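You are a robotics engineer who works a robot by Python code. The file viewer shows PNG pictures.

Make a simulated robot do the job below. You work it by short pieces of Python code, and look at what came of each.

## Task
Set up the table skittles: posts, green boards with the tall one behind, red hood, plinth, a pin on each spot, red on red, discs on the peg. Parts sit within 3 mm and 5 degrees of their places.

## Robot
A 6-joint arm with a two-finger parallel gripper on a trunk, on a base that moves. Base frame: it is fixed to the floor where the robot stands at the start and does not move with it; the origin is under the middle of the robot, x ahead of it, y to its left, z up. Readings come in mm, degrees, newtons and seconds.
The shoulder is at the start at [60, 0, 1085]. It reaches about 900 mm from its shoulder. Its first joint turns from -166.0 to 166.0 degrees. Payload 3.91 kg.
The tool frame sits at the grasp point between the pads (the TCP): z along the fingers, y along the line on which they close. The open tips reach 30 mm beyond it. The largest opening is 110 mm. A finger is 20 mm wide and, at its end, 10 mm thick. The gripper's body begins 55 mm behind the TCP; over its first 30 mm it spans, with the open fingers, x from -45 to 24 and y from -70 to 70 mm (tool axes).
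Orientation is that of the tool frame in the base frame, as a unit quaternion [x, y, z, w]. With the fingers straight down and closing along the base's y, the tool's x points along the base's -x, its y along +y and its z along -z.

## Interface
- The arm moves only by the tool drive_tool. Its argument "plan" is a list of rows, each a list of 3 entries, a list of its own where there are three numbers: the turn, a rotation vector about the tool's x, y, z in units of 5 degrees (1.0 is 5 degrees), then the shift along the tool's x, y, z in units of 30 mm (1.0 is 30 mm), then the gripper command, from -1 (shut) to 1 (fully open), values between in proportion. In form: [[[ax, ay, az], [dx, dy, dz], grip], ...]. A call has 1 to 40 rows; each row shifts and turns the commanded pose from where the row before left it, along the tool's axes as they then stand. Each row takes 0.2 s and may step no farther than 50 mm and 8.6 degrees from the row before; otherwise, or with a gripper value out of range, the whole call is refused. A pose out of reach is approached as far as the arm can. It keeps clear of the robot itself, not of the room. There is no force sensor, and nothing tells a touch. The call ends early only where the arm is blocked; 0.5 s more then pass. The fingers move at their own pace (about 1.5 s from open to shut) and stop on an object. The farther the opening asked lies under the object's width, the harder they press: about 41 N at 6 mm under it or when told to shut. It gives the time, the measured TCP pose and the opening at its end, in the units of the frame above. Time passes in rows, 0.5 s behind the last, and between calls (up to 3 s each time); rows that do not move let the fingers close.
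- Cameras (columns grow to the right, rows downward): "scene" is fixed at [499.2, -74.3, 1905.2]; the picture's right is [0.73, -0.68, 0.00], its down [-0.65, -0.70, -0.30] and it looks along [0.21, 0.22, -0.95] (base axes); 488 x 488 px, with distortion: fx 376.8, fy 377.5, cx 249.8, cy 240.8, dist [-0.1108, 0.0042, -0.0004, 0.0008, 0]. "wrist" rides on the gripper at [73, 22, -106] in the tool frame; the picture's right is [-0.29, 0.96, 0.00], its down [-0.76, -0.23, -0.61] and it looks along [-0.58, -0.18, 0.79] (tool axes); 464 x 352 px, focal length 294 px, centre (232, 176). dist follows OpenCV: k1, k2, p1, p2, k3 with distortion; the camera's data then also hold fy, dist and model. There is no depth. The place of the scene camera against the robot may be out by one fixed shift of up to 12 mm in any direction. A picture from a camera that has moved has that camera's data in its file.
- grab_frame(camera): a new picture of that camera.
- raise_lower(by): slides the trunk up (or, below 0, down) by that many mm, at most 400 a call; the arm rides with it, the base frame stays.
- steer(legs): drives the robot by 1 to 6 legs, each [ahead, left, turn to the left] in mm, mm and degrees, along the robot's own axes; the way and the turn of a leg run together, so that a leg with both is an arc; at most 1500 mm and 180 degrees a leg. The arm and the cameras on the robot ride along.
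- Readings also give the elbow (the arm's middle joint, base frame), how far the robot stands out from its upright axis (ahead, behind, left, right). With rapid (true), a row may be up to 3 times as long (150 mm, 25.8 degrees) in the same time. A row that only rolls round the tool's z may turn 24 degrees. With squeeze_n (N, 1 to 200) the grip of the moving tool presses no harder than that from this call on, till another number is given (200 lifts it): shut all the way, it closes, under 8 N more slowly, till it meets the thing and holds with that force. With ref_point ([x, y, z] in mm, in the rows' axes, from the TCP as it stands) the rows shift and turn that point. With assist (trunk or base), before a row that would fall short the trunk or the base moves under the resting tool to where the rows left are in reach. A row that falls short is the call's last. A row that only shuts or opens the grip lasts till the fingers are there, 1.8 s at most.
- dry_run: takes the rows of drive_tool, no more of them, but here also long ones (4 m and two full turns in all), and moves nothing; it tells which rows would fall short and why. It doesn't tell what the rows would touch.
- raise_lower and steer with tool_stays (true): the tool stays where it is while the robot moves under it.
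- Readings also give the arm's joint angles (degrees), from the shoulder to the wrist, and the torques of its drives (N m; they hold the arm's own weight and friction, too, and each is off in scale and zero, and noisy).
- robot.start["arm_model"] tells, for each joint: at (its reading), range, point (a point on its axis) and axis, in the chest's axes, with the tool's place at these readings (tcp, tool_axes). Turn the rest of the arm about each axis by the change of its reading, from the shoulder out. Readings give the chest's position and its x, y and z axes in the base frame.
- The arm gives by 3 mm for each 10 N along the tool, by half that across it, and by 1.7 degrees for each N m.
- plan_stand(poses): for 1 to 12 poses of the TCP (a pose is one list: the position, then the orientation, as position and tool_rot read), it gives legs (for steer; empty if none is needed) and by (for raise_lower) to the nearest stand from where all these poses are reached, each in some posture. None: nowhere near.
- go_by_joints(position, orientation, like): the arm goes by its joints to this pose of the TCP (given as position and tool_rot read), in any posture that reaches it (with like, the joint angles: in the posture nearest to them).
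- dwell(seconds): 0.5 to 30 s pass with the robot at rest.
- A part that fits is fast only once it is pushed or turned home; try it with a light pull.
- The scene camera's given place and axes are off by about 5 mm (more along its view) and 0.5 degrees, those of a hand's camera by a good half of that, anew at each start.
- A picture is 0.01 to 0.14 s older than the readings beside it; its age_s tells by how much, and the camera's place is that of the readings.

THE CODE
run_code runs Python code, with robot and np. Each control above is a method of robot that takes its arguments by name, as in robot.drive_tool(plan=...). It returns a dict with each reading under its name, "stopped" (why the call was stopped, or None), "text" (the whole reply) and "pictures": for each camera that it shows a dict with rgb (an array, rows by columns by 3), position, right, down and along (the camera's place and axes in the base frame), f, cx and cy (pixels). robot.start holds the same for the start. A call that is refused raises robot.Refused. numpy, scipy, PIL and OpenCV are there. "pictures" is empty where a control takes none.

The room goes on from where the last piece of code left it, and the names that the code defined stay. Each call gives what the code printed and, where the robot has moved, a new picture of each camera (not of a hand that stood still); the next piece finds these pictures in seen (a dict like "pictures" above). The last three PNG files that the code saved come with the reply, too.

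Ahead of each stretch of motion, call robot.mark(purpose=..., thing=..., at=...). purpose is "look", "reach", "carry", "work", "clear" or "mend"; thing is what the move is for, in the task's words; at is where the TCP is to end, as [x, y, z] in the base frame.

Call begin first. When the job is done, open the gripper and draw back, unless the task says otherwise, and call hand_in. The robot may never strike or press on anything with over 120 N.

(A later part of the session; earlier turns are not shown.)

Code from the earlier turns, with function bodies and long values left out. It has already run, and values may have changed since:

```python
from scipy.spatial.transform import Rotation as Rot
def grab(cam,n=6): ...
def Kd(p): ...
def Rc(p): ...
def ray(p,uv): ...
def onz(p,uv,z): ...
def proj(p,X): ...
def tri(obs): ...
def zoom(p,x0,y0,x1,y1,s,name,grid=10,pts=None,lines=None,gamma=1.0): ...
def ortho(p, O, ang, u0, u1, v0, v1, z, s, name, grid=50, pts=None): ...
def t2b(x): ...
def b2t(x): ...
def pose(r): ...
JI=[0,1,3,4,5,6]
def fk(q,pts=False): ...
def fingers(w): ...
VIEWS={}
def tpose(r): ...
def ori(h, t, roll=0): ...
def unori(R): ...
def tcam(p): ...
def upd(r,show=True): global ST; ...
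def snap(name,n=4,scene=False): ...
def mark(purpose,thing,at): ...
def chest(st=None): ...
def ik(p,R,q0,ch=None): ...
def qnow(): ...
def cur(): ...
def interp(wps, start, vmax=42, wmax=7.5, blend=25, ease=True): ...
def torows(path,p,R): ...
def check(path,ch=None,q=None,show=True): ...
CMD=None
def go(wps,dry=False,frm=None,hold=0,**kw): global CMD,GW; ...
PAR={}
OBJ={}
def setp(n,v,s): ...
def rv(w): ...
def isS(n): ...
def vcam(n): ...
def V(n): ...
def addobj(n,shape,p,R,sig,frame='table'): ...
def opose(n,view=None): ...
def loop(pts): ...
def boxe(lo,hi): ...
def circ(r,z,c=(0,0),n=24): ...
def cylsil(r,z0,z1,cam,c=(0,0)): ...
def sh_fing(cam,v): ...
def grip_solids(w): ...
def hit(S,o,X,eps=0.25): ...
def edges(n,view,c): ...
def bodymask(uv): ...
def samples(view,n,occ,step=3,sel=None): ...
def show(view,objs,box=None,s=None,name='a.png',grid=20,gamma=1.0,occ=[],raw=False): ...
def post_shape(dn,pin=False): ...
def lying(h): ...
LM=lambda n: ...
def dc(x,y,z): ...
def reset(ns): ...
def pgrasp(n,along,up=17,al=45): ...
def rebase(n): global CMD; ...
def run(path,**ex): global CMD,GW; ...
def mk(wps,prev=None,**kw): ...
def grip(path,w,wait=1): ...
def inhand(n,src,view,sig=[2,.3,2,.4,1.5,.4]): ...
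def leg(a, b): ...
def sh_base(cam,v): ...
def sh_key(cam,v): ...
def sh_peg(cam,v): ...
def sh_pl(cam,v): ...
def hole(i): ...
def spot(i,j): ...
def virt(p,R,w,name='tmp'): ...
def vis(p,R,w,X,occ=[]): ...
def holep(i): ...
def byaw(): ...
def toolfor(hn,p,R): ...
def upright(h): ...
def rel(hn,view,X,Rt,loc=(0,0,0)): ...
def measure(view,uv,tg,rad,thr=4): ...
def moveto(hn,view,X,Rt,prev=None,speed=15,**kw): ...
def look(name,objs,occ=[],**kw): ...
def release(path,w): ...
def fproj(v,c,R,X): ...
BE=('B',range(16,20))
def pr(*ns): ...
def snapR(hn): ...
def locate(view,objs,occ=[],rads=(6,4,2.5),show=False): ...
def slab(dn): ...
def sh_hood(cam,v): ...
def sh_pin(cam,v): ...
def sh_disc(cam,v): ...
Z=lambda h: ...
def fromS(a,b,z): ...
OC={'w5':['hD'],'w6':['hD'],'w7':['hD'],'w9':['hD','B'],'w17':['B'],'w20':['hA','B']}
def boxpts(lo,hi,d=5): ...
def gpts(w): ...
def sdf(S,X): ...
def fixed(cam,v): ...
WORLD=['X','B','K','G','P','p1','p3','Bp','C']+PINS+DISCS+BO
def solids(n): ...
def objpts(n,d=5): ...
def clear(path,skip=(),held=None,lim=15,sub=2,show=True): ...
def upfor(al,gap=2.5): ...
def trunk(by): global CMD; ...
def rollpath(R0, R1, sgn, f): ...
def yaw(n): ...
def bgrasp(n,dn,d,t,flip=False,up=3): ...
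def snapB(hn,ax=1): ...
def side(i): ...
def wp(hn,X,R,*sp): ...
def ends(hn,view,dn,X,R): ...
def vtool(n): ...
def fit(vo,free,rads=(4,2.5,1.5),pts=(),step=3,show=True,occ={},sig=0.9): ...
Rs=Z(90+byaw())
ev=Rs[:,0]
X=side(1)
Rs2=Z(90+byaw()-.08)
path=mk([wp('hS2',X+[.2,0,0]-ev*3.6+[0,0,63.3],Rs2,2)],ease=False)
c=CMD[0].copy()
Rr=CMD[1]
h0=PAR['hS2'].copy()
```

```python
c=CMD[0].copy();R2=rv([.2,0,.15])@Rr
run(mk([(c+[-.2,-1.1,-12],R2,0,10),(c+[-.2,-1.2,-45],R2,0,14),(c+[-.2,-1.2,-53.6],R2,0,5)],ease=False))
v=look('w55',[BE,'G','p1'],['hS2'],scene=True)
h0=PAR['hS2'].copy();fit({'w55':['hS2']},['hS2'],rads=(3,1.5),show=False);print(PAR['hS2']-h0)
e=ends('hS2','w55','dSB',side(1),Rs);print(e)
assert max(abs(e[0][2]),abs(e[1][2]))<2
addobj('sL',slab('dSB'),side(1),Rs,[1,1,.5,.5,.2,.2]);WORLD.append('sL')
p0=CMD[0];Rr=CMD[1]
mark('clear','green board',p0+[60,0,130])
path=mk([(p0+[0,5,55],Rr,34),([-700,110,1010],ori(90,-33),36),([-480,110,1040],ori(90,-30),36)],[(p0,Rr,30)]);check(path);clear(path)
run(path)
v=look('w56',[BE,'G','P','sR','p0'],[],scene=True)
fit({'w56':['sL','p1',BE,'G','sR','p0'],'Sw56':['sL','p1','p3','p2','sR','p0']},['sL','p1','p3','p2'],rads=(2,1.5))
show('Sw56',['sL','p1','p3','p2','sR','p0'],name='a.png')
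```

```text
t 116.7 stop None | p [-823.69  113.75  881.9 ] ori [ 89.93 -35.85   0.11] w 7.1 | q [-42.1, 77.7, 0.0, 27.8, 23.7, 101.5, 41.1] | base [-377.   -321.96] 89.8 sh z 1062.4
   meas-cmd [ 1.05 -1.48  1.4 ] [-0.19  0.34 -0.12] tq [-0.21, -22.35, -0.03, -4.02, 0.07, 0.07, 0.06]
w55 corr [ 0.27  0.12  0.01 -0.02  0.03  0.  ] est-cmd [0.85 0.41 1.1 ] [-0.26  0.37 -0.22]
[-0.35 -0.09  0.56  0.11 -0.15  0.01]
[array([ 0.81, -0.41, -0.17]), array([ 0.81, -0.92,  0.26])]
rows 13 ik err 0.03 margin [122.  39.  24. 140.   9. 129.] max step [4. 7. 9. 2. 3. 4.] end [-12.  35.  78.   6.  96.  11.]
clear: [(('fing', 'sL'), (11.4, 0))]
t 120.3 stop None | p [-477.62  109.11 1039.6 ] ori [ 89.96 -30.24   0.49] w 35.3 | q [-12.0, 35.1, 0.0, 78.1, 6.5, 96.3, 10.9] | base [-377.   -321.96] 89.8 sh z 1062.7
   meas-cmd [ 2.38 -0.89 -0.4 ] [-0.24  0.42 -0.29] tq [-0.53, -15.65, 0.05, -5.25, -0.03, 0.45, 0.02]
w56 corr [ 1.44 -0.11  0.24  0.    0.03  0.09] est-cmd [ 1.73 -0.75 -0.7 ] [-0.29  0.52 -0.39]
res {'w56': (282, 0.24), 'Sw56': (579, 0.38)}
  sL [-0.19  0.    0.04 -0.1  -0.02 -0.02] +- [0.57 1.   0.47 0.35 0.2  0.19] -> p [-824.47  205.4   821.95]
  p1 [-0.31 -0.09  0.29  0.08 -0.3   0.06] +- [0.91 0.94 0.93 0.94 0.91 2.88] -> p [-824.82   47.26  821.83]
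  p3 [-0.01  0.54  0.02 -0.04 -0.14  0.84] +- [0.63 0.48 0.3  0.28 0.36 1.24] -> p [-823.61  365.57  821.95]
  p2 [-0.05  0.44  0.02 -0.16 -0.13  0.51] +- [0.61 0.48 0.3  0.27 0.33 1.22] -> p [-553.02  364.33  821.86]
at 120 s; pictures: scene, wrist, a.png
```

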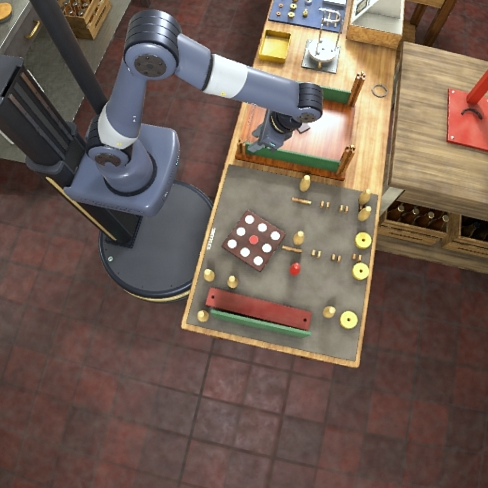

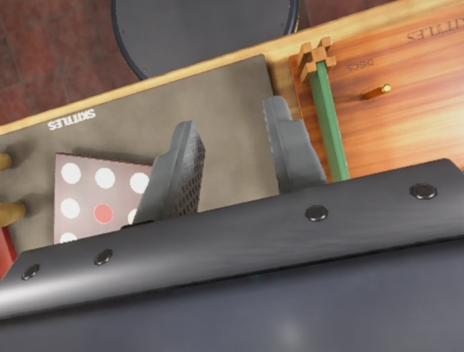

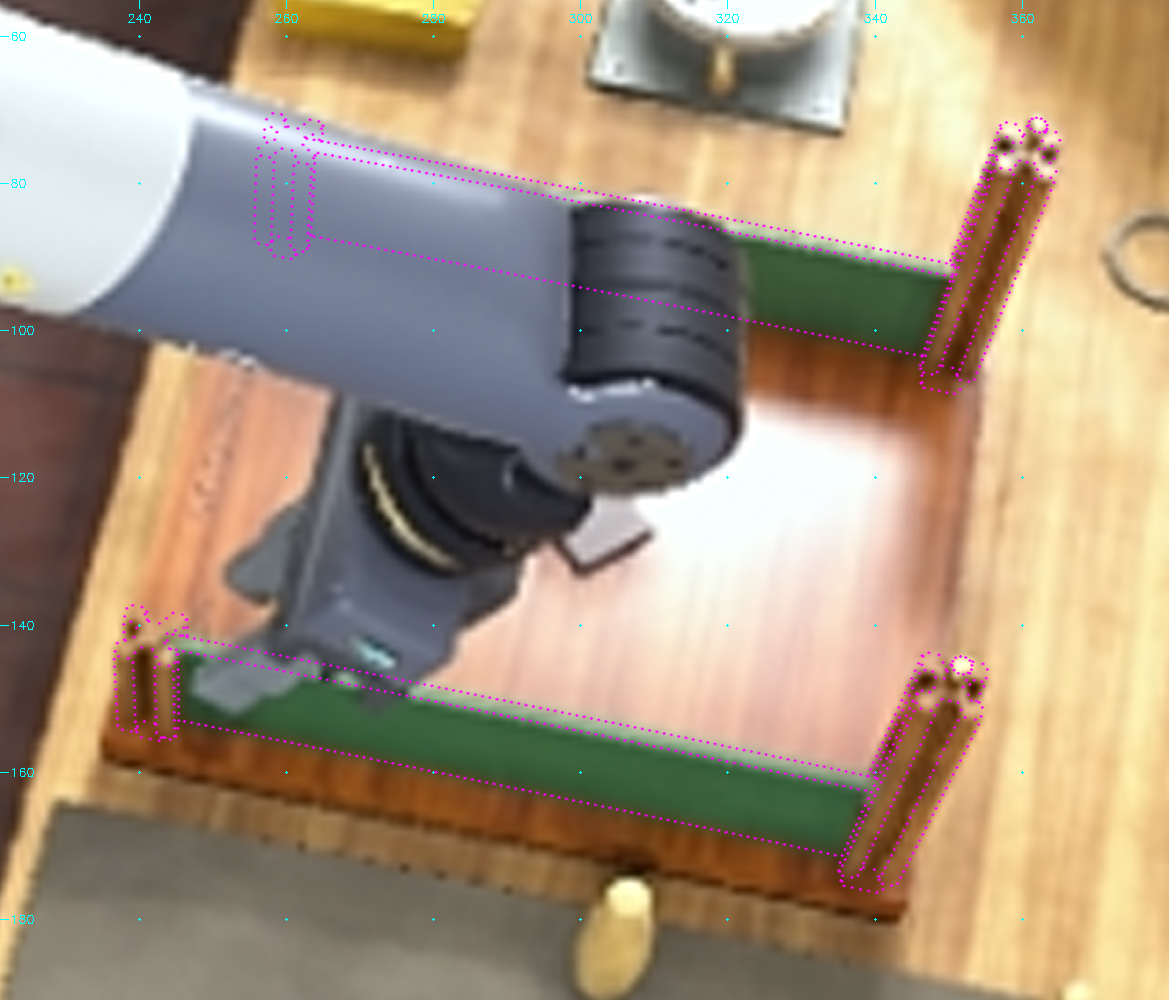

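```python
D_={39:([1.33,.36,-1.11],[.08,.06,-.06],1),40:([.3,-2.32,.62],[-.12,-.04,.44],1),41:([.1,.33,.65],[-.06,.07,.45],0),42:([-.67,-.28,-.96],[.22,.03,-.07],1),43:([.13,-.39,-.6],[.14,.02,-.06],0),44:([-.47,.33,-.68],[.12,-.06,-.05],0),
49:([-1.46,-.27,-2.98],[.16,-.52,.09],1),50:([.21,.11,-.44],[0,.38,.14],1),51:([-.59,-.2,.04],[.02,-.26,.2],1),52:([.11,.22,-.08],[-.3,.31,-.22],1),53:([.42,-.29,-.23],[-.31,.23,-.19],0),54:([.3,.19,-.25],[-.25,.23,-.19],0)}
for k in D_:
    if k-1 not in D_: continue
    w='w%d'%k;w0_='w%d'%(k-1);q0=np.array(VIEWS[w]['st']['joint angles'])[JI];ch=chest(VIEWS[w]['st']);ch[2]=1062.5
    def cm(k): a,B=vtool('w%d'%k);return a-D_[k][0],rv(D_[k][1]).T@B
    I=lambda P:ik(*P,q0,ch)[0]
    st=vtool(w0_) if D_[k][2] else cm(k-1)
    dc_=I(cm(k))-I(st);da=I(vtool(w))-I(vtool(w0_))
    print(k,'cmd',dc_,'extra',da-dc_,'read',q0-np.array(VIEWS[w0_]['st']['joint angles'])[JI]-dc_)
```

```text
40 cmd [ 0.29  1.6  -2.72 -0.26  1.24 -0.12] extra [-0.15 -0.24  0.39 -0.16  0.02 -0.24] read [-0.19 -0.2   0.22 -0.14  0.06 -0.18]
41 cmd [-0.15 -0.59  1.17  0.19 -0.61  0.17] extra [ 0.1   0.27 -0.56  0.01  0.22 -0.1 ] read [ 0.05  0.29 -0.57 -0.09  0.31 -0.07]
42 cmd [ 0.05 -0.01  0.14  0.07 -0.21  0.22] extra [-0.08 -0.04  0.19  0.04 -0.39  0.08] read [-0.05 -0.19  0.36  0.13 -0.49 -0.02]
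43 cmd [ 0.21  0.58 -1.14 -0.11  0.59 -0.06] extra [ 0.08 -0.04  0.03 -0.04  0.1  -0.07] read [ 0.09 -0.08  0.04 -0.09  0.11 -0.04]
44 cmd [-0.02  0.89  0.18  0.01 -1.06 -0.19] extra [-0.06  0.14 -0.25 -0.03  0.14  0.11] read [ 0.02  0.21 -0.18  0.09 -0.04 -0.01]
50 cmd [ 0.36 -0.12  0.1   0.24 -0.1  -0.45] extra [ 0.07 -0.13  0.33  0.11 -0.32 -0.45] read [ 0.04 -0.18  0.2   0.06 -0.3  -0.35]
51 cmd [ 0.17  0.87 -1.81 -0.13  1.08  0.53] extra [-0.13  0.24 -0.5  -0.17  0.4   0.15] read [-0.07  0.23 -0.49 -0.07  0.42  0.17]
52 cmd [ 0.13 -0.33  0.69  0.19 -0.52 -0.11] extra [ 0.16  0.01  0.12  0.42 -0.09 -0.06] read [0.07 0.13 0.01 0.31 0.02 0.01]
53 cmd [ 0.25  0.83 -1.7  -0.01  0.89  0.13] extra [-0.03 -0.1   0.23 -0.06 -0.07 -0.02] read [ 0.05 -0.23  0.4   0.01 -0.19 -0.13]
54 cmd [ 0.05  0.85  0.01 -0.13 -0.77 -0.41] extra [ 0.01  0.08 -0.18 -0.04  0.06  0.01] read [-0.05  0.25 -0.31 -0.07  0.17  0.11]
at 120 s; pictures: none, as the robot has not moved
```

```python
def rebase(n,gain=1.0,gr=None):
    global CMD
    a,B=vtool(n);gr=gain if gr is None else gr
    dp=a-CMD[0];dr=np.degrees(Rot.from_matrix(B@CMD[1].T).as_rotvec());CMD=(CMD[0]+gain*dp,rv(gr*dr)@CMD[1]);print('rebase',gain,dp,dr)
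def drive(u,v,h=90):
    global CMD
    c0=chest();r=upd(robot.steer(legs=[leg([c0[0],c0[1],c0[3]],[u,v,h])]))
    if r['stopped']: print(r['text'])
    CMD=cur();print(chest());return r
g,Rg=bgrasp('tb','dTB',105,-36);print(g,unori(Rg),yaw('tb'))
mark('reach','tall green board',g)
drive(-415,-247)
look('w57',[BE,'G','P','sR','p0']);rebase('w57')
path=mk([([-150,185,1040],ori(90,-35),40),(g+[0,0,48],Rg,40)]);check(path);clear(path)
run(path)
v=look('w58',['hood','n3','n4','n5'],['tb'],scene=True)
fit({'w58':['tb','hood','n3','n4','n5'],'w0':['tb'],'w1':['tb'],'w2':['tb'],'w3':['tb'],'w5':['tb'],'w6':['tb'],'S0':['tb']},['tb','dTB','v_w58'],rads=(3,2,1.5),occ=OC)
show('w58',['tb','hood','n3','n4','n5'],box=[0,0,464,260],name='a.png',s=3)
```

```text
[-26.36 189.9  951.08] [ 89.96 -36.    -0.  ] 89.95673178207281
t 121.6 stop None | p [-516.98  180.25 1040.4 ] ori [ 90.23 -29.97   0.3 ] w 35.3 | q [-12.1, 35.0, 0.0, 78.2, 6.3, 96.1, 11.0] | base [-414.23 -250.72] 89.9 sh z 1062.5
[-415.72 -248.12 1062.5    89.99]
w57 corr [ 1.33  0.52  0.21  0.05  0.04 -0.01] est-cmd [ 0.14  0.61 -1.43] [-0.09  0.1  -0.12]
rebase 1.0 [ 0.14  0.61 -1.43] [-0.09  0.1  -0.12]
rows 13 ik err 0.02 margin [126.  56.  37. 142.   7. 133.] max step [5. 5. 7. 3. 2. 5.] end [ 38.  62.  39. -22. 108. -39.]
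clear: []
t 124.7 stop None | p [-23.9  189.36 999.9 ] ori [ 89.97 -35.66   0.23] w 40.6 | q [38.2, 61.7, 0.0, 39.3, -21.9, 107.2, -39.3] | base [-414.23 -250.72] 89.9 sh z 1062.5
   meas-cmd [ 2.46 -0.53  0.82] [ 0.34  0.19 -0.12] tq [-0.7, -23.66, 0.16, -5.25, -0.54, 0.28, 0.01]
w58 corr [ 0.99 -0.29 -0.44 -0.04  0.   -0.03] est-cmd [ 1.47 -1.47  0.53] [ 0.15  0.22 -0.12]
res {'w58': (390, 0.15), 'w0': (120, 0.23), 'w1': (88, 0.2), 'w2': (85, 0.12), 'w3': (85, 0.22), 'w5': (202, 0.66), 'w6': (46, 0.17), 'S0': (158, 0.24)}
  tb [1.98 0.95 0.   0.   0.   0.16] +- [0.07 0.14 0.   0.   0.   0.03] -> p [-26.44 213.71 810.6 ]
  dTB [257.44   7.23 137.35] +- [0.29 0.07 0.22] 
  v_w58 [ 1.02 -0.24 -0.37 -0.04  0.   -0.02] +- [0.14 0.27 0.38 0.07 0.05 0.05]
at 125 s; pictures: scene, wrist, a.png
```

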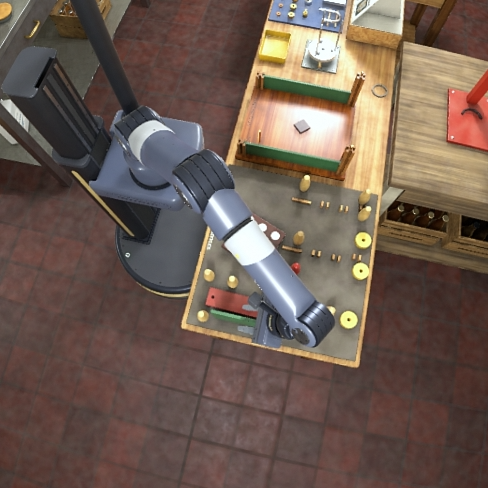

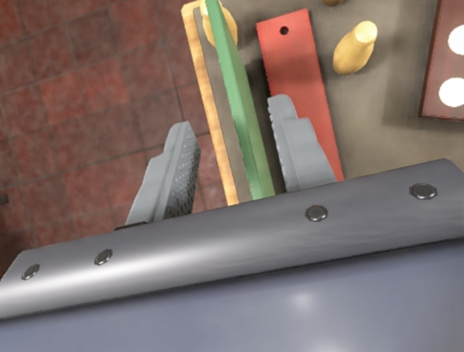

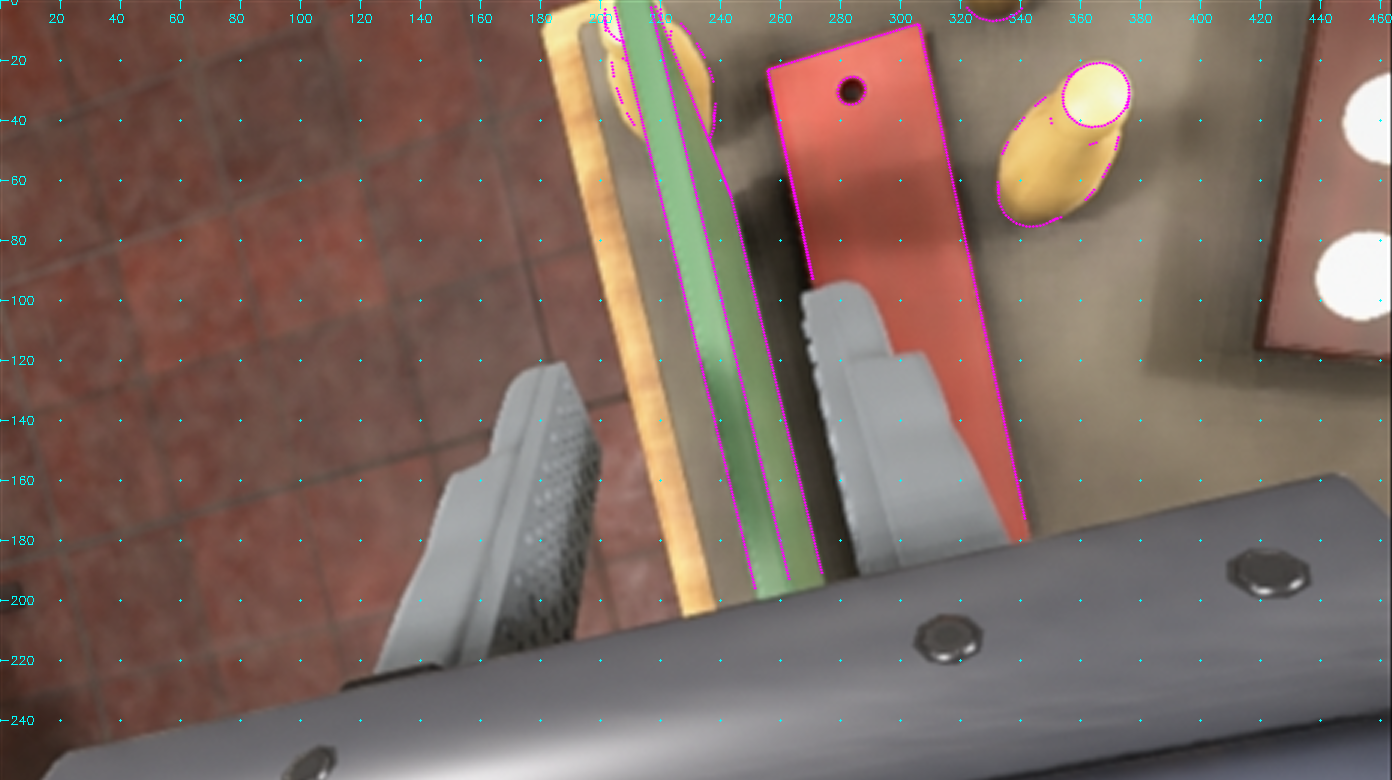

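```python
rebase('w58',0.8,0.6)
g,Rg=bgrasp('tb','dTB',102,-36,up=2)
path=grip(mk([(g+[0,0,25],Rg,32),(g,Rg,22,20)]),0);clear(path[:-1],['tb'])
run(path)
v=look('w59',['hood','n3','P'],['tb'])
inhand('hT','tb','w59',[1.,.4,1.,.15,.25,.12]);print(opose('hT')[0]);snapB('hT');OBJ['hT']['p'][1]=0;OBJ['hT']['R']=rv([0,0,-.06])@OBJ['hT']['R']
fit({'w59':['hT']},['hT'],rads=(4,2.5,1.5))
show('w59',['hT','hood','n3','P'],box=[0,0,464,260],name='a.png',s=3)
```

```text
rebase 0.8 [ 1.5  -1.41  0.59] [ 0.15  0.22 -0.12]
clear: []
t 127.2 stop None | p [-27.2  187.39 948.7 ] ori [ 89.59 -36.15  -0.44] w 7.5 | q [37.9, 64.9, 0.0, 42.3, -21.9, 101.7, -36.5] | base [-414.23 -250.72] 89.9 sh z 1062.5
   meas-cmd [-0.73  0.4  -1.25] [-0.15 -0.36 -0.06] tq [-0.02, -24.17, -0.04, -4.88, -0.49, 0.44, 0.01]
w59 corr [ 0.15 -1.03 -0.02 -0.04  0.    0.  ] est-cmd [-0.8   0.17 -1.4 ] [-0.17 -0.33 -0.06]
[-102.86    0.02   95.69]
res {'w59': (127, 0.12)}
  hT [-0.78  0.06  0.4   0.21  0.01 -0.04] +- [0.7  0.2  0.89 0.07 0.24 0.09] -> p [-103.64    0.06   96.09]
at 127 s; pictures: scene, wrist, a.png
```

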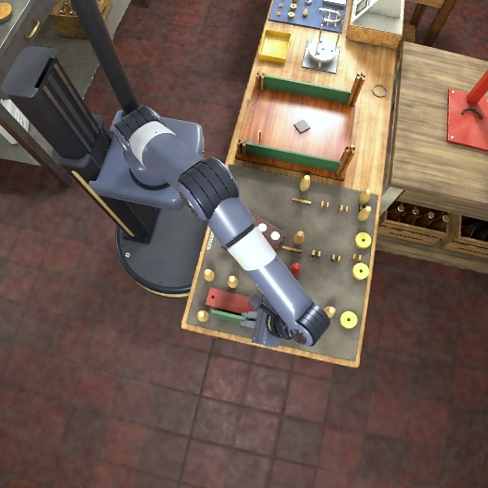

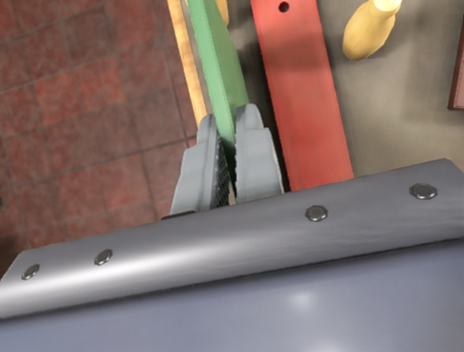

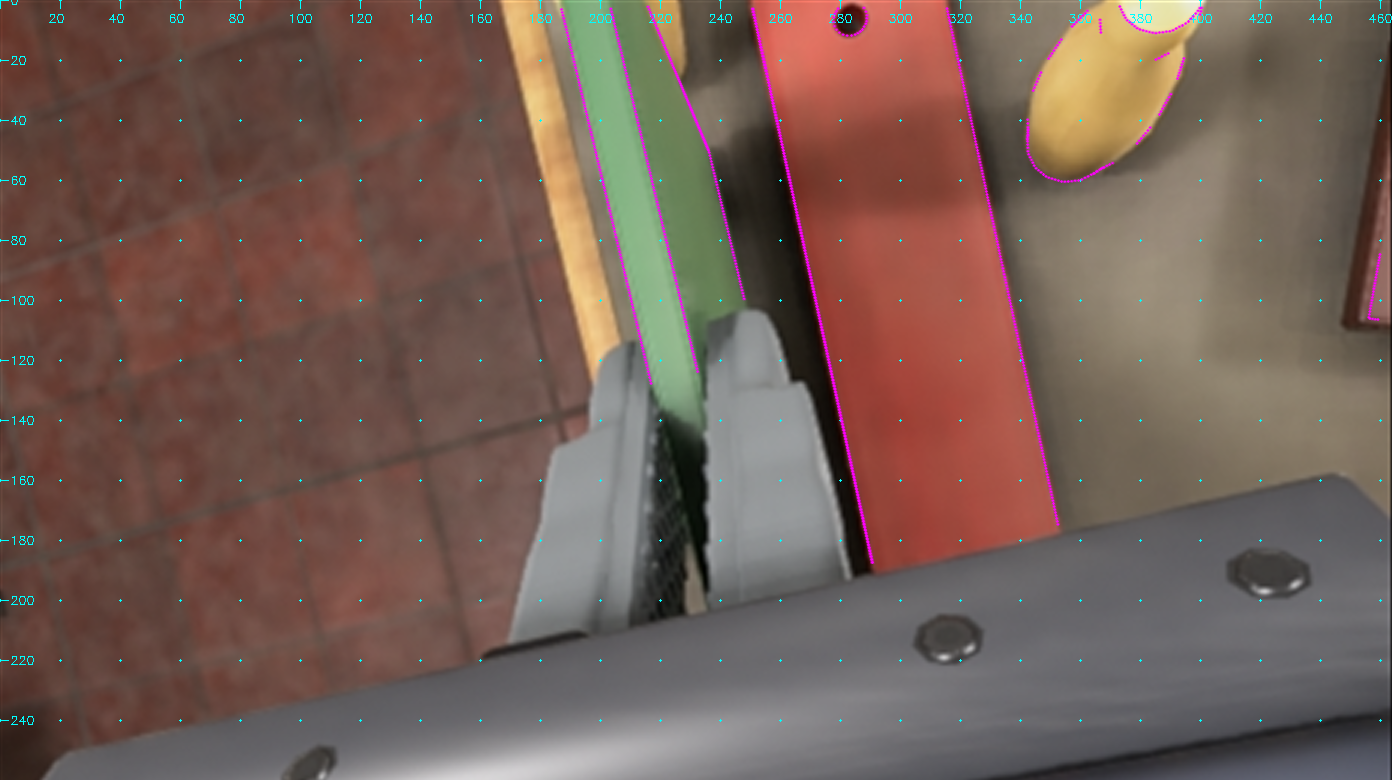

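```python
WORLD.remove('tb')
back=(holep(2)+holep(3))/2;Rb=Z(byaw());eu=Rb[:,0];LT=PAR['dTB'][0]/2;HT=PAR['dT'][3]
def tbpose(dx,dy,zfar,th,dyaw=0):
    R=Z(byaw()+dyaw)@rv([0,th,0]);far=back+Rb@[LT+dx,dy,zfar]
    return far-R@[LT,0,0],R
rebase('w59',0.8,0.5)
a,Ra=opose('hT','w59')
X1,R1=tbpose(-3,0.3,HT+4,4.6)
path=mk([wp('hT',a+[0,0,40],Ra,25),wp('hT',a+[-20,0,130],Ra),wp('hT',[-330,270,1000],Z(48)),wp('hT',[-600,345,1005],Z(8)@rv([0,3,0])),wp('hT',X1+[0,0,28],R1),wp('hT',X1,R1,9)]);check(path);clear(path,held='hT',lim=22)
mark('carry','tall green board',toolfor('hT',back,Rb)[0])
run(path)
v=look('w60',[BE,'K','sL','p3'],['hT'],scene=True)
def corners(view):
    p,Q=opose('hT',view);return [Rb.T@(p+Q@[s*LT,0,0]-(back+Rb@[s*LT,0,HT])) for s in(-1,1)]
fit({'w60':[BE,'K','sL','p3','hT'],'w59':['hT','hood','n3','P']},['v_w60','hT','p3','sL'],rads=(2,1.5))
print(corners('w60'))
show('w60',['B','K','sL','p3','hT'],box=[0,0,464,260],name='a.png',s=3);show('Sw60',['hT','p2','p3'],box=[330,55,410,170],name='b.png',raw=True,s=8)
```

```text
rebase 0.8 [-0.8   0.17 -1.4 ] [-0.17 -0.33 -0.06]
rows 25 ik err 0.02 margin [126.  54.  37. 124.  -7.  71.] max step [ 4.  3.  3.  6.  5. 10.] end [-16.  47.  49.  40.  75.  99.]
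clear: [(('held', 'p2'), (4.1, 24)), (('held', 'p3'), (9.6, 24)), (('held', 'X'), (11.6, 0)), (('held', 'hood'), (15.9, 0)), (('held', 'n5'), (15.9, 0.5))]
rows 25 ik err 0.02 margin [126.  54.  37. 124.  -7.  71.] max step [ 4.  3.  3.  6.  5. 10.] end [-16.  47.  49.  40.  75.  99.]
Traceback (most recent call last):
  File "code74", line 12, in <module>
    run(path)
    ~~~^^^^^^
  File "code15", line 9, in run
    if not ok: check(path);raise Exception('path not ok')
                           ^^^^^^^^^^^^^^^^^^^^^^^^^^^^^^
Exception: path not ok
at 127 s; pictures: none, as the robot has not moved
```

```python
ch=chest();ch[2]+=84
sv=CMD;CMD=(CMD[0]+[0,0,84],CMD[1]);a2=a+[0,0,84]
path=mk([wp('hT',a2+[-25,0,35],Ra),wp('hT',[-330,275,985],Z(45)),wp('hT',[-580,345,1005],Z(8)@rv([0,3,0])),wp('hT',X1+[0,0,28],R1),wp('hT',X1,R1,9)]);ok,_=check(path,ch,ik(*CMD,qnow(),ch)[0]);clear(path,held='hT',lim=25)
CMD=sv
assert ok
trunk(84)
run(path)
v=look('w60',[BE,'K','sL','p3'],['hT'],scene=True)
def corners(view):
    p,Q=opose('hT',view);return [Rb.T@(p+Q@[s*LT,0,0]-(back+Rb@[s*LT,0,HT])) for s in(-1,1)]
fit({'w60':[BE,'K','sL','p3','hT'],'w59':['hT','hood','n3','P']},['v_w60','hT','p3','sL'],rads=(2,1.5))
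print(corners('w60'))
show('w60',['B','K','sL','p3','hT'],box=[0,0,464,260],name='a.png',s=3);show('Sw60',['hT','p2','p3'],box=[330,55,410,170],name='b.png',raw=True,s=8)
```

```text
rows 22 ik err 0.02 margin [127.  55.  42. 121.   7.  79.] max step [4. 4. 3. 5. 5. 9.] end [-16.  51.  56.  43.  66.  90.]
clear: [(('held', 'p2'), (4.1, 21)), (('held', 'p3'), (9.6, 21))]
t 128.7 stop None | p [ -27.49  186.98 1033.2 ] ori [ 89.75 -36.22  -0.28] w 7.5 | q [37.9, 64.8, 0.0, 42.6, -21.9, 101.6, -36.5] | base [-414.23 -250.72] 89.9 sh z 1146.3
   meas-cmd [-0.37 -0.15  0.37] tq [-0.21, -24.82, -0.2, -5.75, -0.56, 0.59, -0.07]
t 134.0 stop None | p [-707.42  362.77 1116.5 ] ori [  0.45 -40.88   0.4 ] w 7.5 | q [-16.0, 50.3, 0.0, 57.0, 43.3, 66.6, 90.0] | base [-414.23 -250.72] 89.9 sh z 1145.9
   meas-cmd [-0.79 -2.07  1.36] [0.33 0.11 0.4 ] tq [0.12, -22.78, -0.09, -6.25, 0.89, -0.13, -0.03]
w60 corr [ 0.43  0.13 -0.38  0.06  0.   -0.11] est-cmd [-0.73 -1.58  0.68] [0.27 0.11 0.29]
res {'w60': (457, 0.16), 'w59': (360, 0.1)}
  v_w60 [ 0.41  0.03 -0.35  0.08 -0.02 -0.01] +- [0.44 0.37 0.42 0.06 0.07 0.07] 
  hT [-1.11  0.04  0.28  0.25  0.02 -0.08] +- [0.61 0.18 0.82 0.06 0.24 0.08] -> p [-103.97    0.04   95.97]
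  p3 [-0.1  -0.15  0.01 -0.31 -0.14  0.7 ] +- [0.58 0.33 0.3  0.16 0.27 0.7 ] -> p [-823.7   364.88  821.94]
  sL [ 0.13  0.28 -0.06  0.29 -0.07  0.05] +- [0.5  0.84 0.48 0.37 0.18 0.14] -> p [-824.15  205.68  821.85]
[array([-2.79, -1.64, 25.43]), array([-3.67,  0.48,  4.34])]
at 134 s; pictures: scene, wrist, a.png, b.png
```

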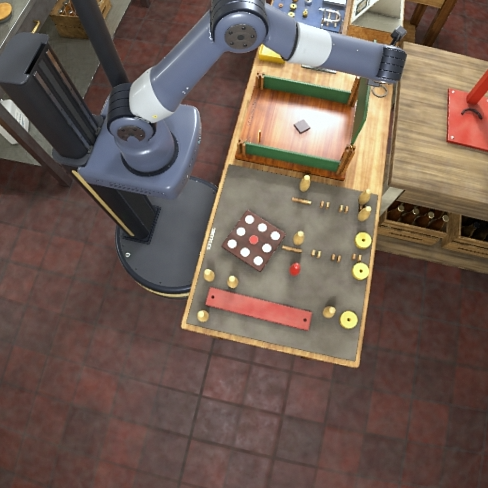

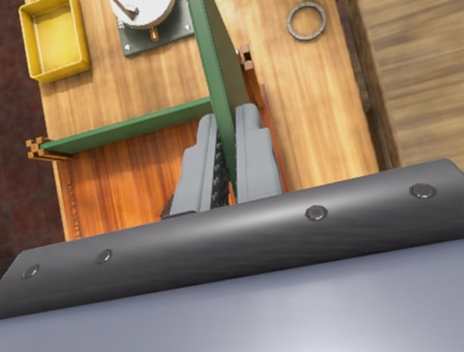

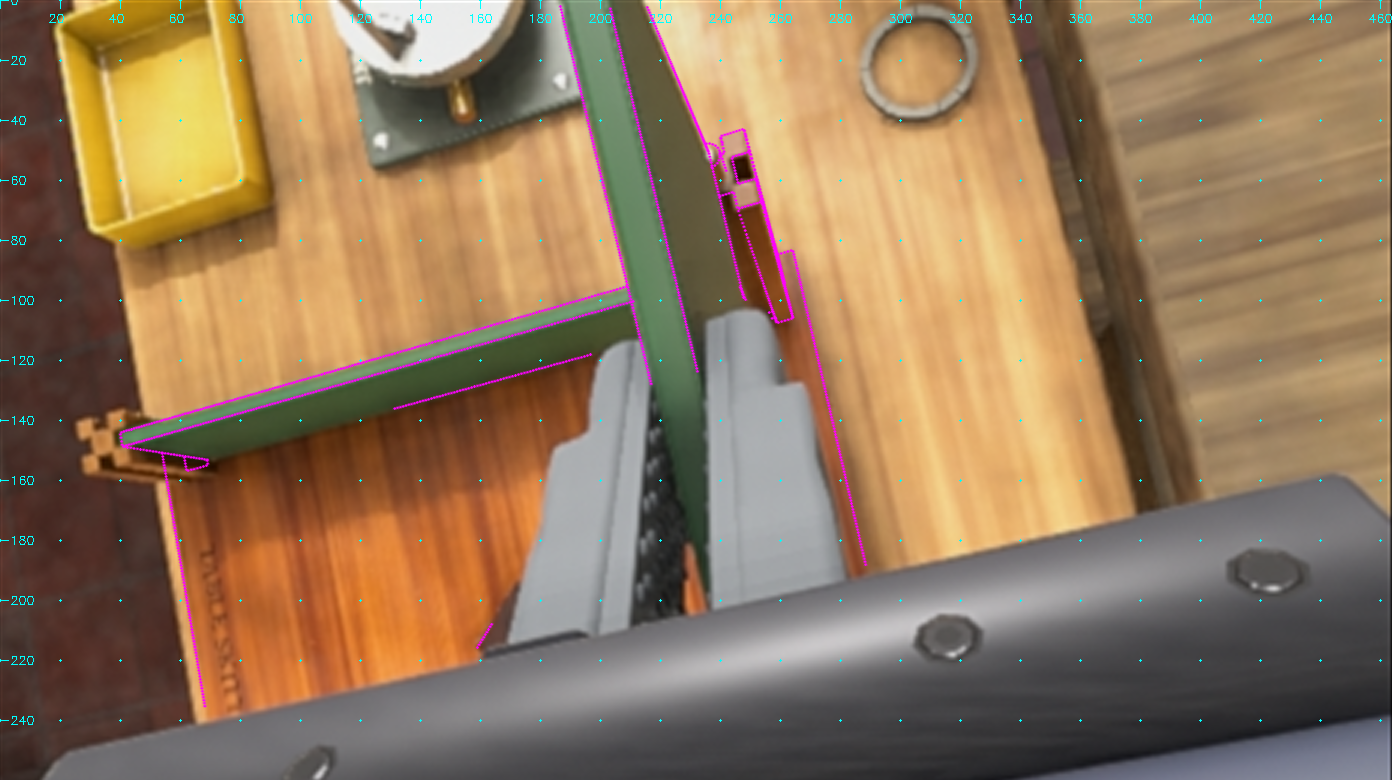

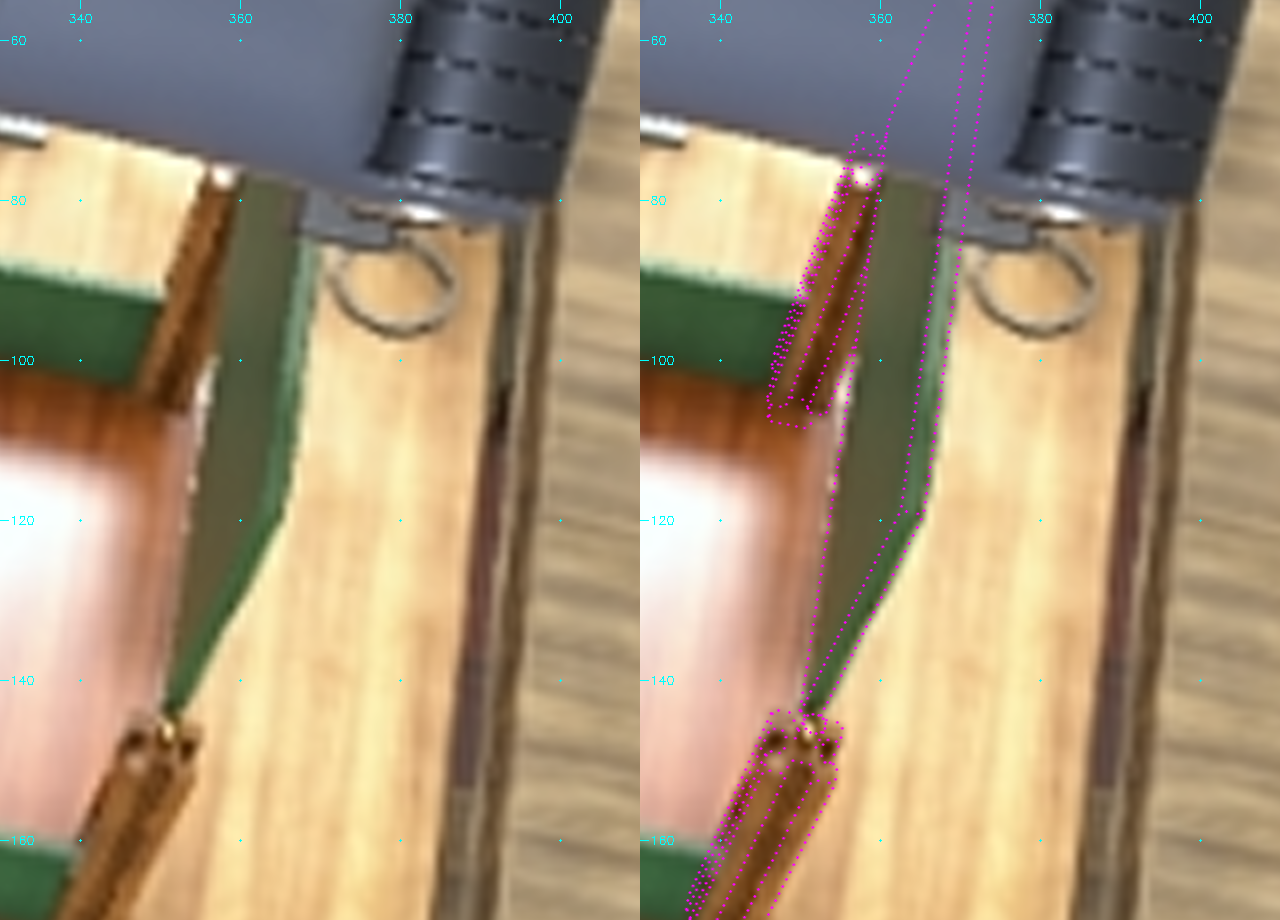

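```python
mark('work','tall green board',toolfor('hT',back,Rb)[0])
c=CMD[0].copy();Rr=CMD[1]
run(mk([(c+[.5,0,-9],Rr,0,4)],ease=False))
v=look('w61',[BE,'K','sL','p3','p1'],['hT'],scene=True)
h0=PAR['hT'].copy();fit({'w61':['hT']},['hT'],rads=(3,1.5),show=False);print(PAR['hT']-h0);PAR['hT']=h0
print(corners('w61'))
show('w61',['p3','hT'],box=[200,0,280,110],name='a.png',s=7,raw=True);show('Sw61',['hT','p2'],box=[335,110,375,165],name='b.png',raw=True,s=14)
```

```text
t 134.9 stop None | p [-707.24  364.09 1108.4 ] ori [  0.26 -40.92   0.22] w 7.5 | q [-15.9, 50.9, 0.0, 57.5, 43.6, 65.8, 89.1] | base [-414.23 -250.72] 89.9 sh z 1145.9
   meas-cmd [-1.11 -0.75  2.26] [0.19 0.16 0.34] tq [0.02, -22.62, -0.07, -6.31, 0.86, -0.29, -0.05]
w61 corr [ 1.46 -1.54 -1.02  0.02 -0.1   0.02] est-cmd [-1.11 -1.27  0.67] [0.23 0.08 0.34]
[-0.24 -0.11 -0.06 -0.   -0.02  0.02]
[array([-2.63, -1.26, 16.36]), array([-3.5 ,  0.59, -4.69])]
at 135 s; pictures: scene, wrist, a.png, b.png
```

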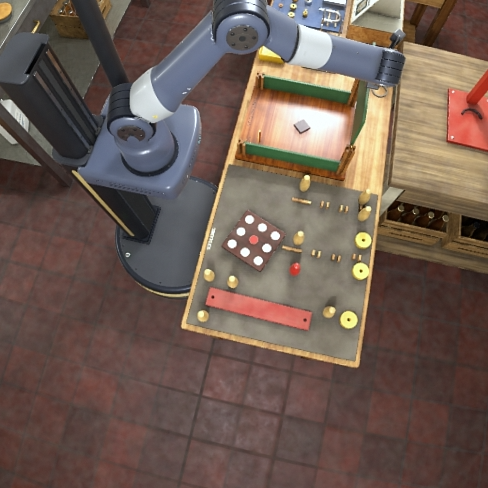

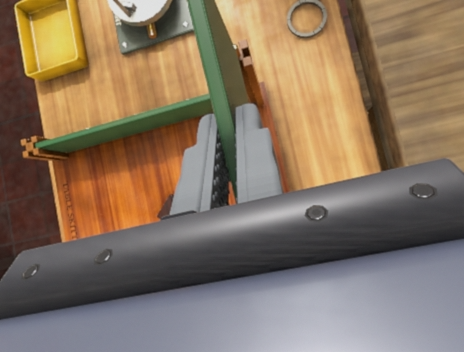

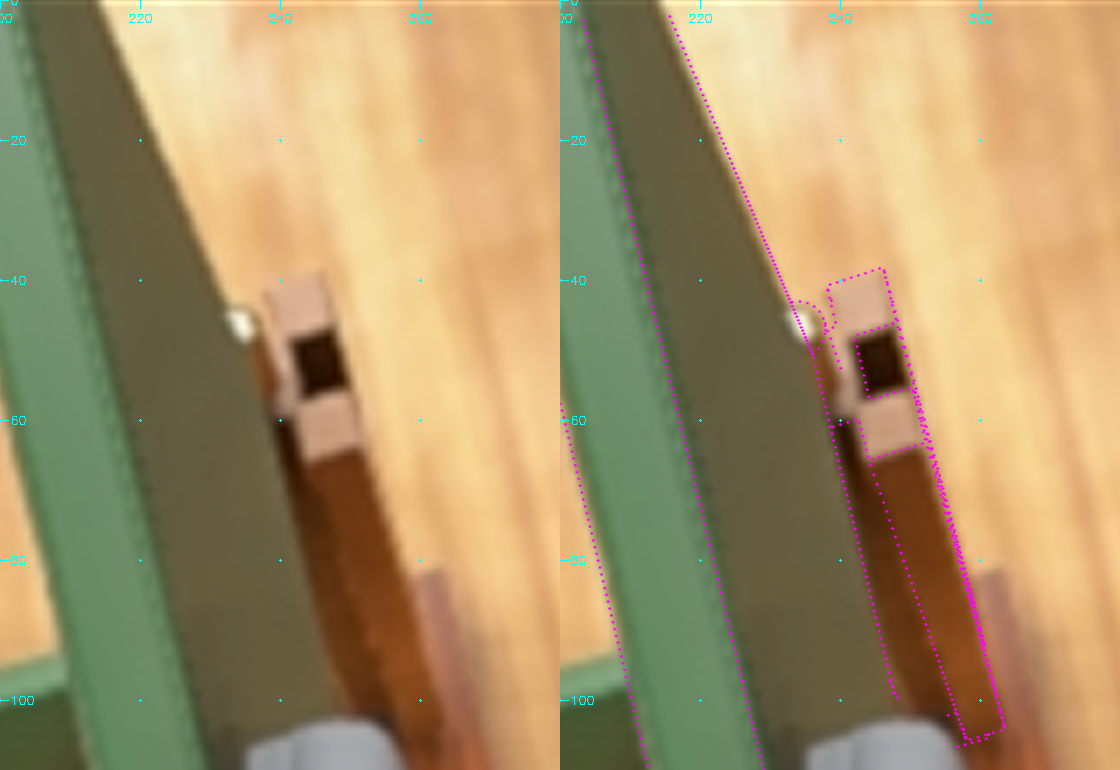

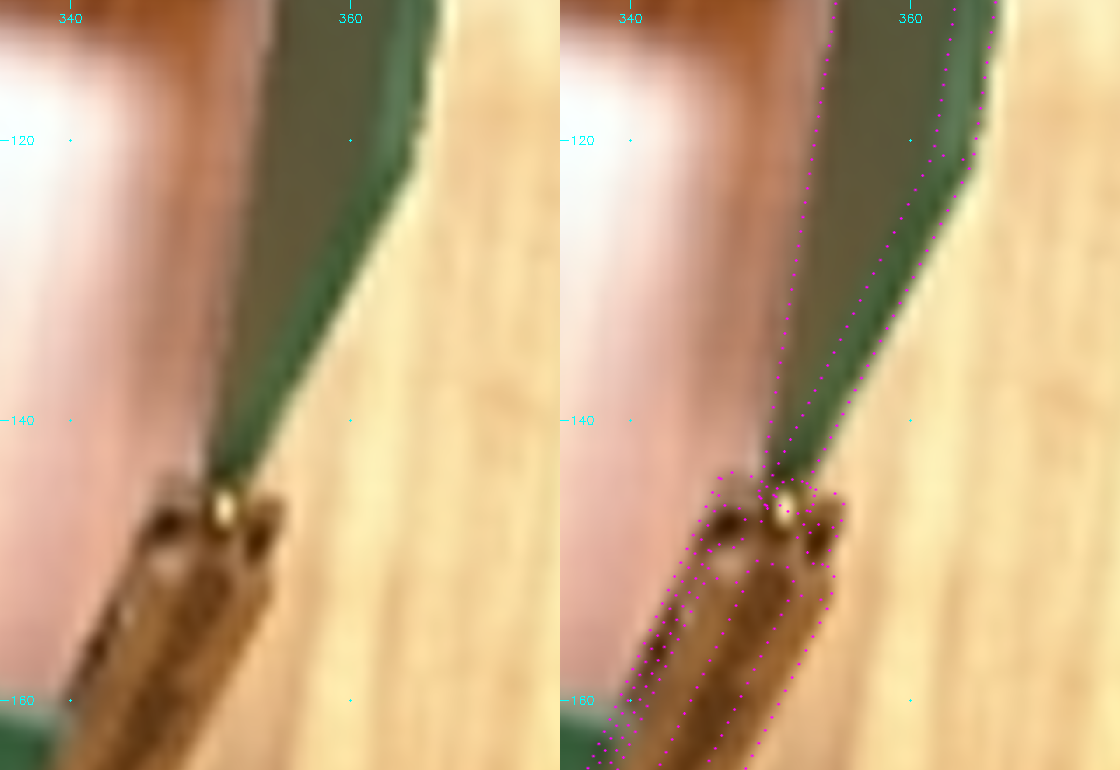

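```python
def top(n,i): p,R=opose(n);return Rb.T@(p+R@[0,0,HT]-holep(i))-[0,0,HT]
print(top('p3',3),top('p2',2))
rebase('w61',1.0,0.7)
Xa,Ra_=tbpose(0.3,0.6,HT-5,4.5);Xb,Rb_=tbpose(0.7,0.6,HT-6.5,2.1)
run(mk([wp('hT',Xa,Ra_,3),wp('hT',Xb,Rb_,3)],ease=False,wmax=1.0))
v=look('w62',[BE,'K','sL','p3','p1'],['hT'],scene=True)
fit({'w62':[BE,'K','sL','p3','p1','hT'],'w61':[BE,'K','sL','p3','p1','hT'],'w60':[BE,'K','sL','p3','p1','hT']},['v_w60','v_w61','v_w62','hT','p3','p1','sL'],rads=(2,1.5),show=False)
print(corners('w62'),top('p3',3),PAR['hT'])
show('w62',['p3','hT'],box=[210,15,270,85],name='a.png',s=11,raw=True);show('Sw62',['hT','p2'],box=[335,110,375,165],name='b.png',raw=True,s=14)
```

```text
[-0.45  0.6   0.01] [-0.38  0.83  0.02]
rebase 1.0 [-1.11 -1.27  0.67] [0.23 0.08 0.34]
t 136.4 stop None | p [-709.46  365.27 1098.2 ] ori [ -0.66 -38.21  -0.06] w 7.5 | q [-16.9, 51.7, 0.0, 56.8, 40.9, 64.9, 91.6] | base [-414.23 -250.72] 89.9 sh z 1145.9
   meas-cmd [ 0.26  0.1  -0.13] [-0.03 -0.04 -0.36] tq [0.35, -22.97, -0.2, -6.67, 0.78, -0.12, 0.01]
w62 corr [ 0.07  0.14 -1.12  0.13  0.   -0.07] est-cmd [-0.43  0.07 -1.23] [ 0.03  0.07 -0.3 ]
[array([0.68, 1.28, 2.2 ]), array([ 0.49,  0.36, -7.68])] [-0.46  0.8   0.03] [-1.47 -0.01  0.16  0.28  0.03 -0.09]
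at 136 s; pictures: scene, wrist, a.png, b.png
```

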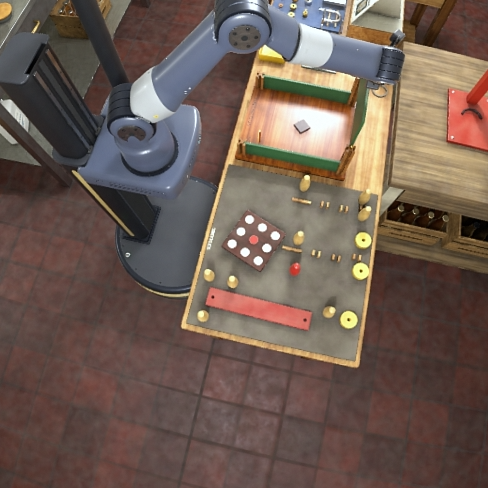

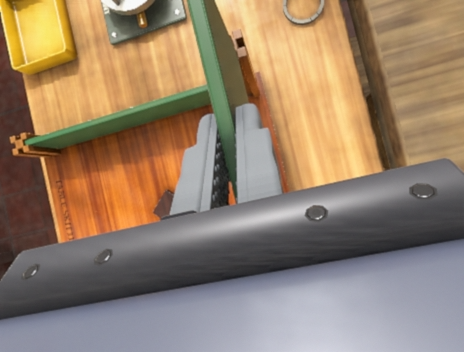

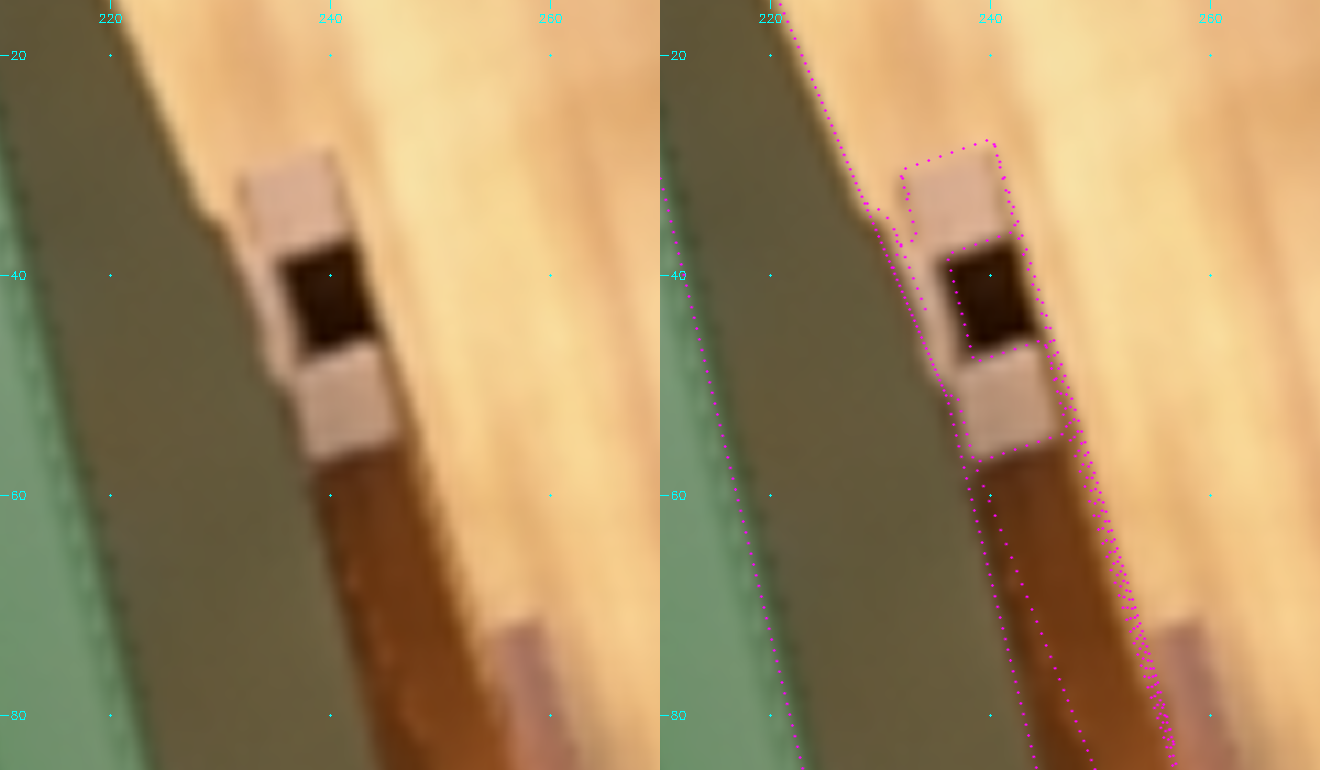

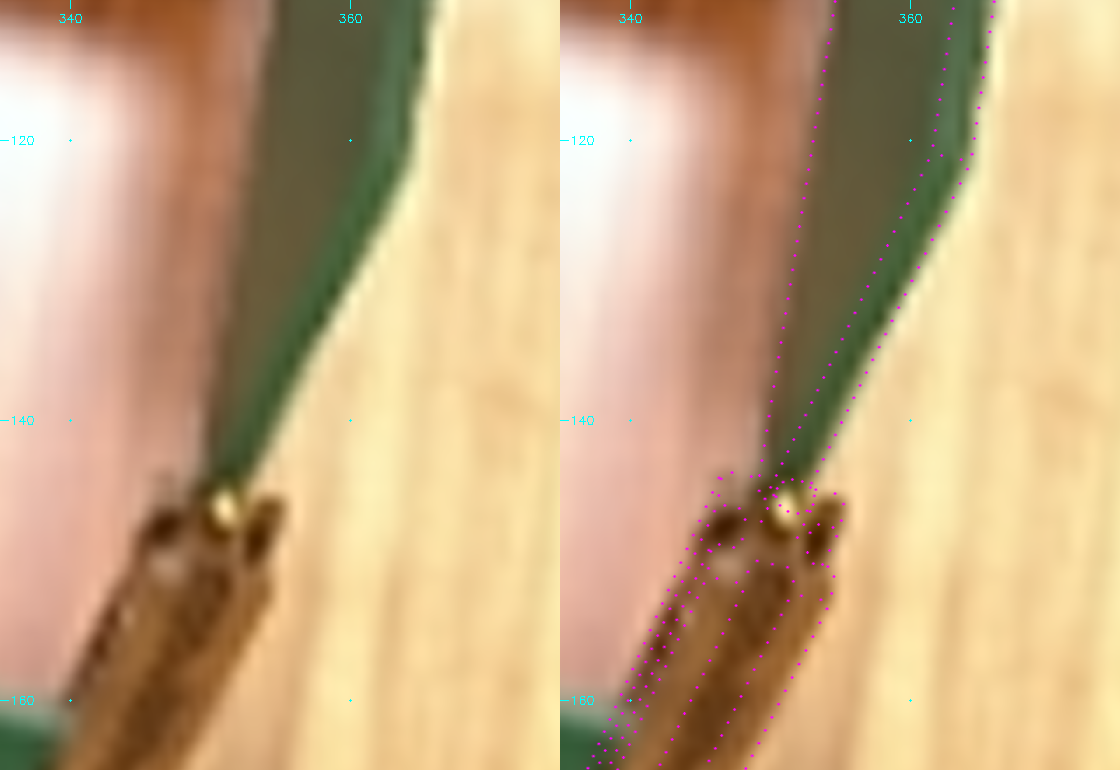

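```python
Xc,Rc_=tbpose(0.9,0.45,HT-8,0.4)
run(mk([wp('hT',Xc,Rc_,2)],ease=False,wmax=.5))
v=look('w63',[BE,'K','sL','p3','p1'],['hT'],scene=True)
h0=PAR['hT'].copy();fit({'w63':['hT']},['hT'],rads=(3,1.5),show=False);print(PAR['hT']-h0);PAR['hT']=h0
print(corners('w63'))
show('w63',['p3','hT'],box=[205,0,270,85],name='a.png',s=10,raw=True)
```

```text
t 137.6 stop None | p [-712.63  365.26 1093.7 ] ori [ -0.68 -36.26  -0.28] w 7.5 | q [-17.8, 52.3, 0.0, 55.9, 38.5, 64.8, 93.7] | base [-414.23 -250.72] 89.9 sh z 1145.9
   meas-cmd [1.49 0.19 1.3 ] [-0.22 -0.29 -0.21] tq [-0.21, -23.12, -0.14, -5.98, 0.66, -0.35, 0.04]
w63 corr [ 0.82 -0.6  -0.23  0.03  0.06  0.01] est-cmd [-0.01  0.67  0.71] [-0.2  -0.2  -0.24]
[ 0.84  0.02  0.1  -0.06  0.02  0.05]
[array([ 1.39,  1.08, -5.85]), array([ 1.39, -0.02, -6.73])]
at 138 s; pictures: scene, wrist, a.png
```

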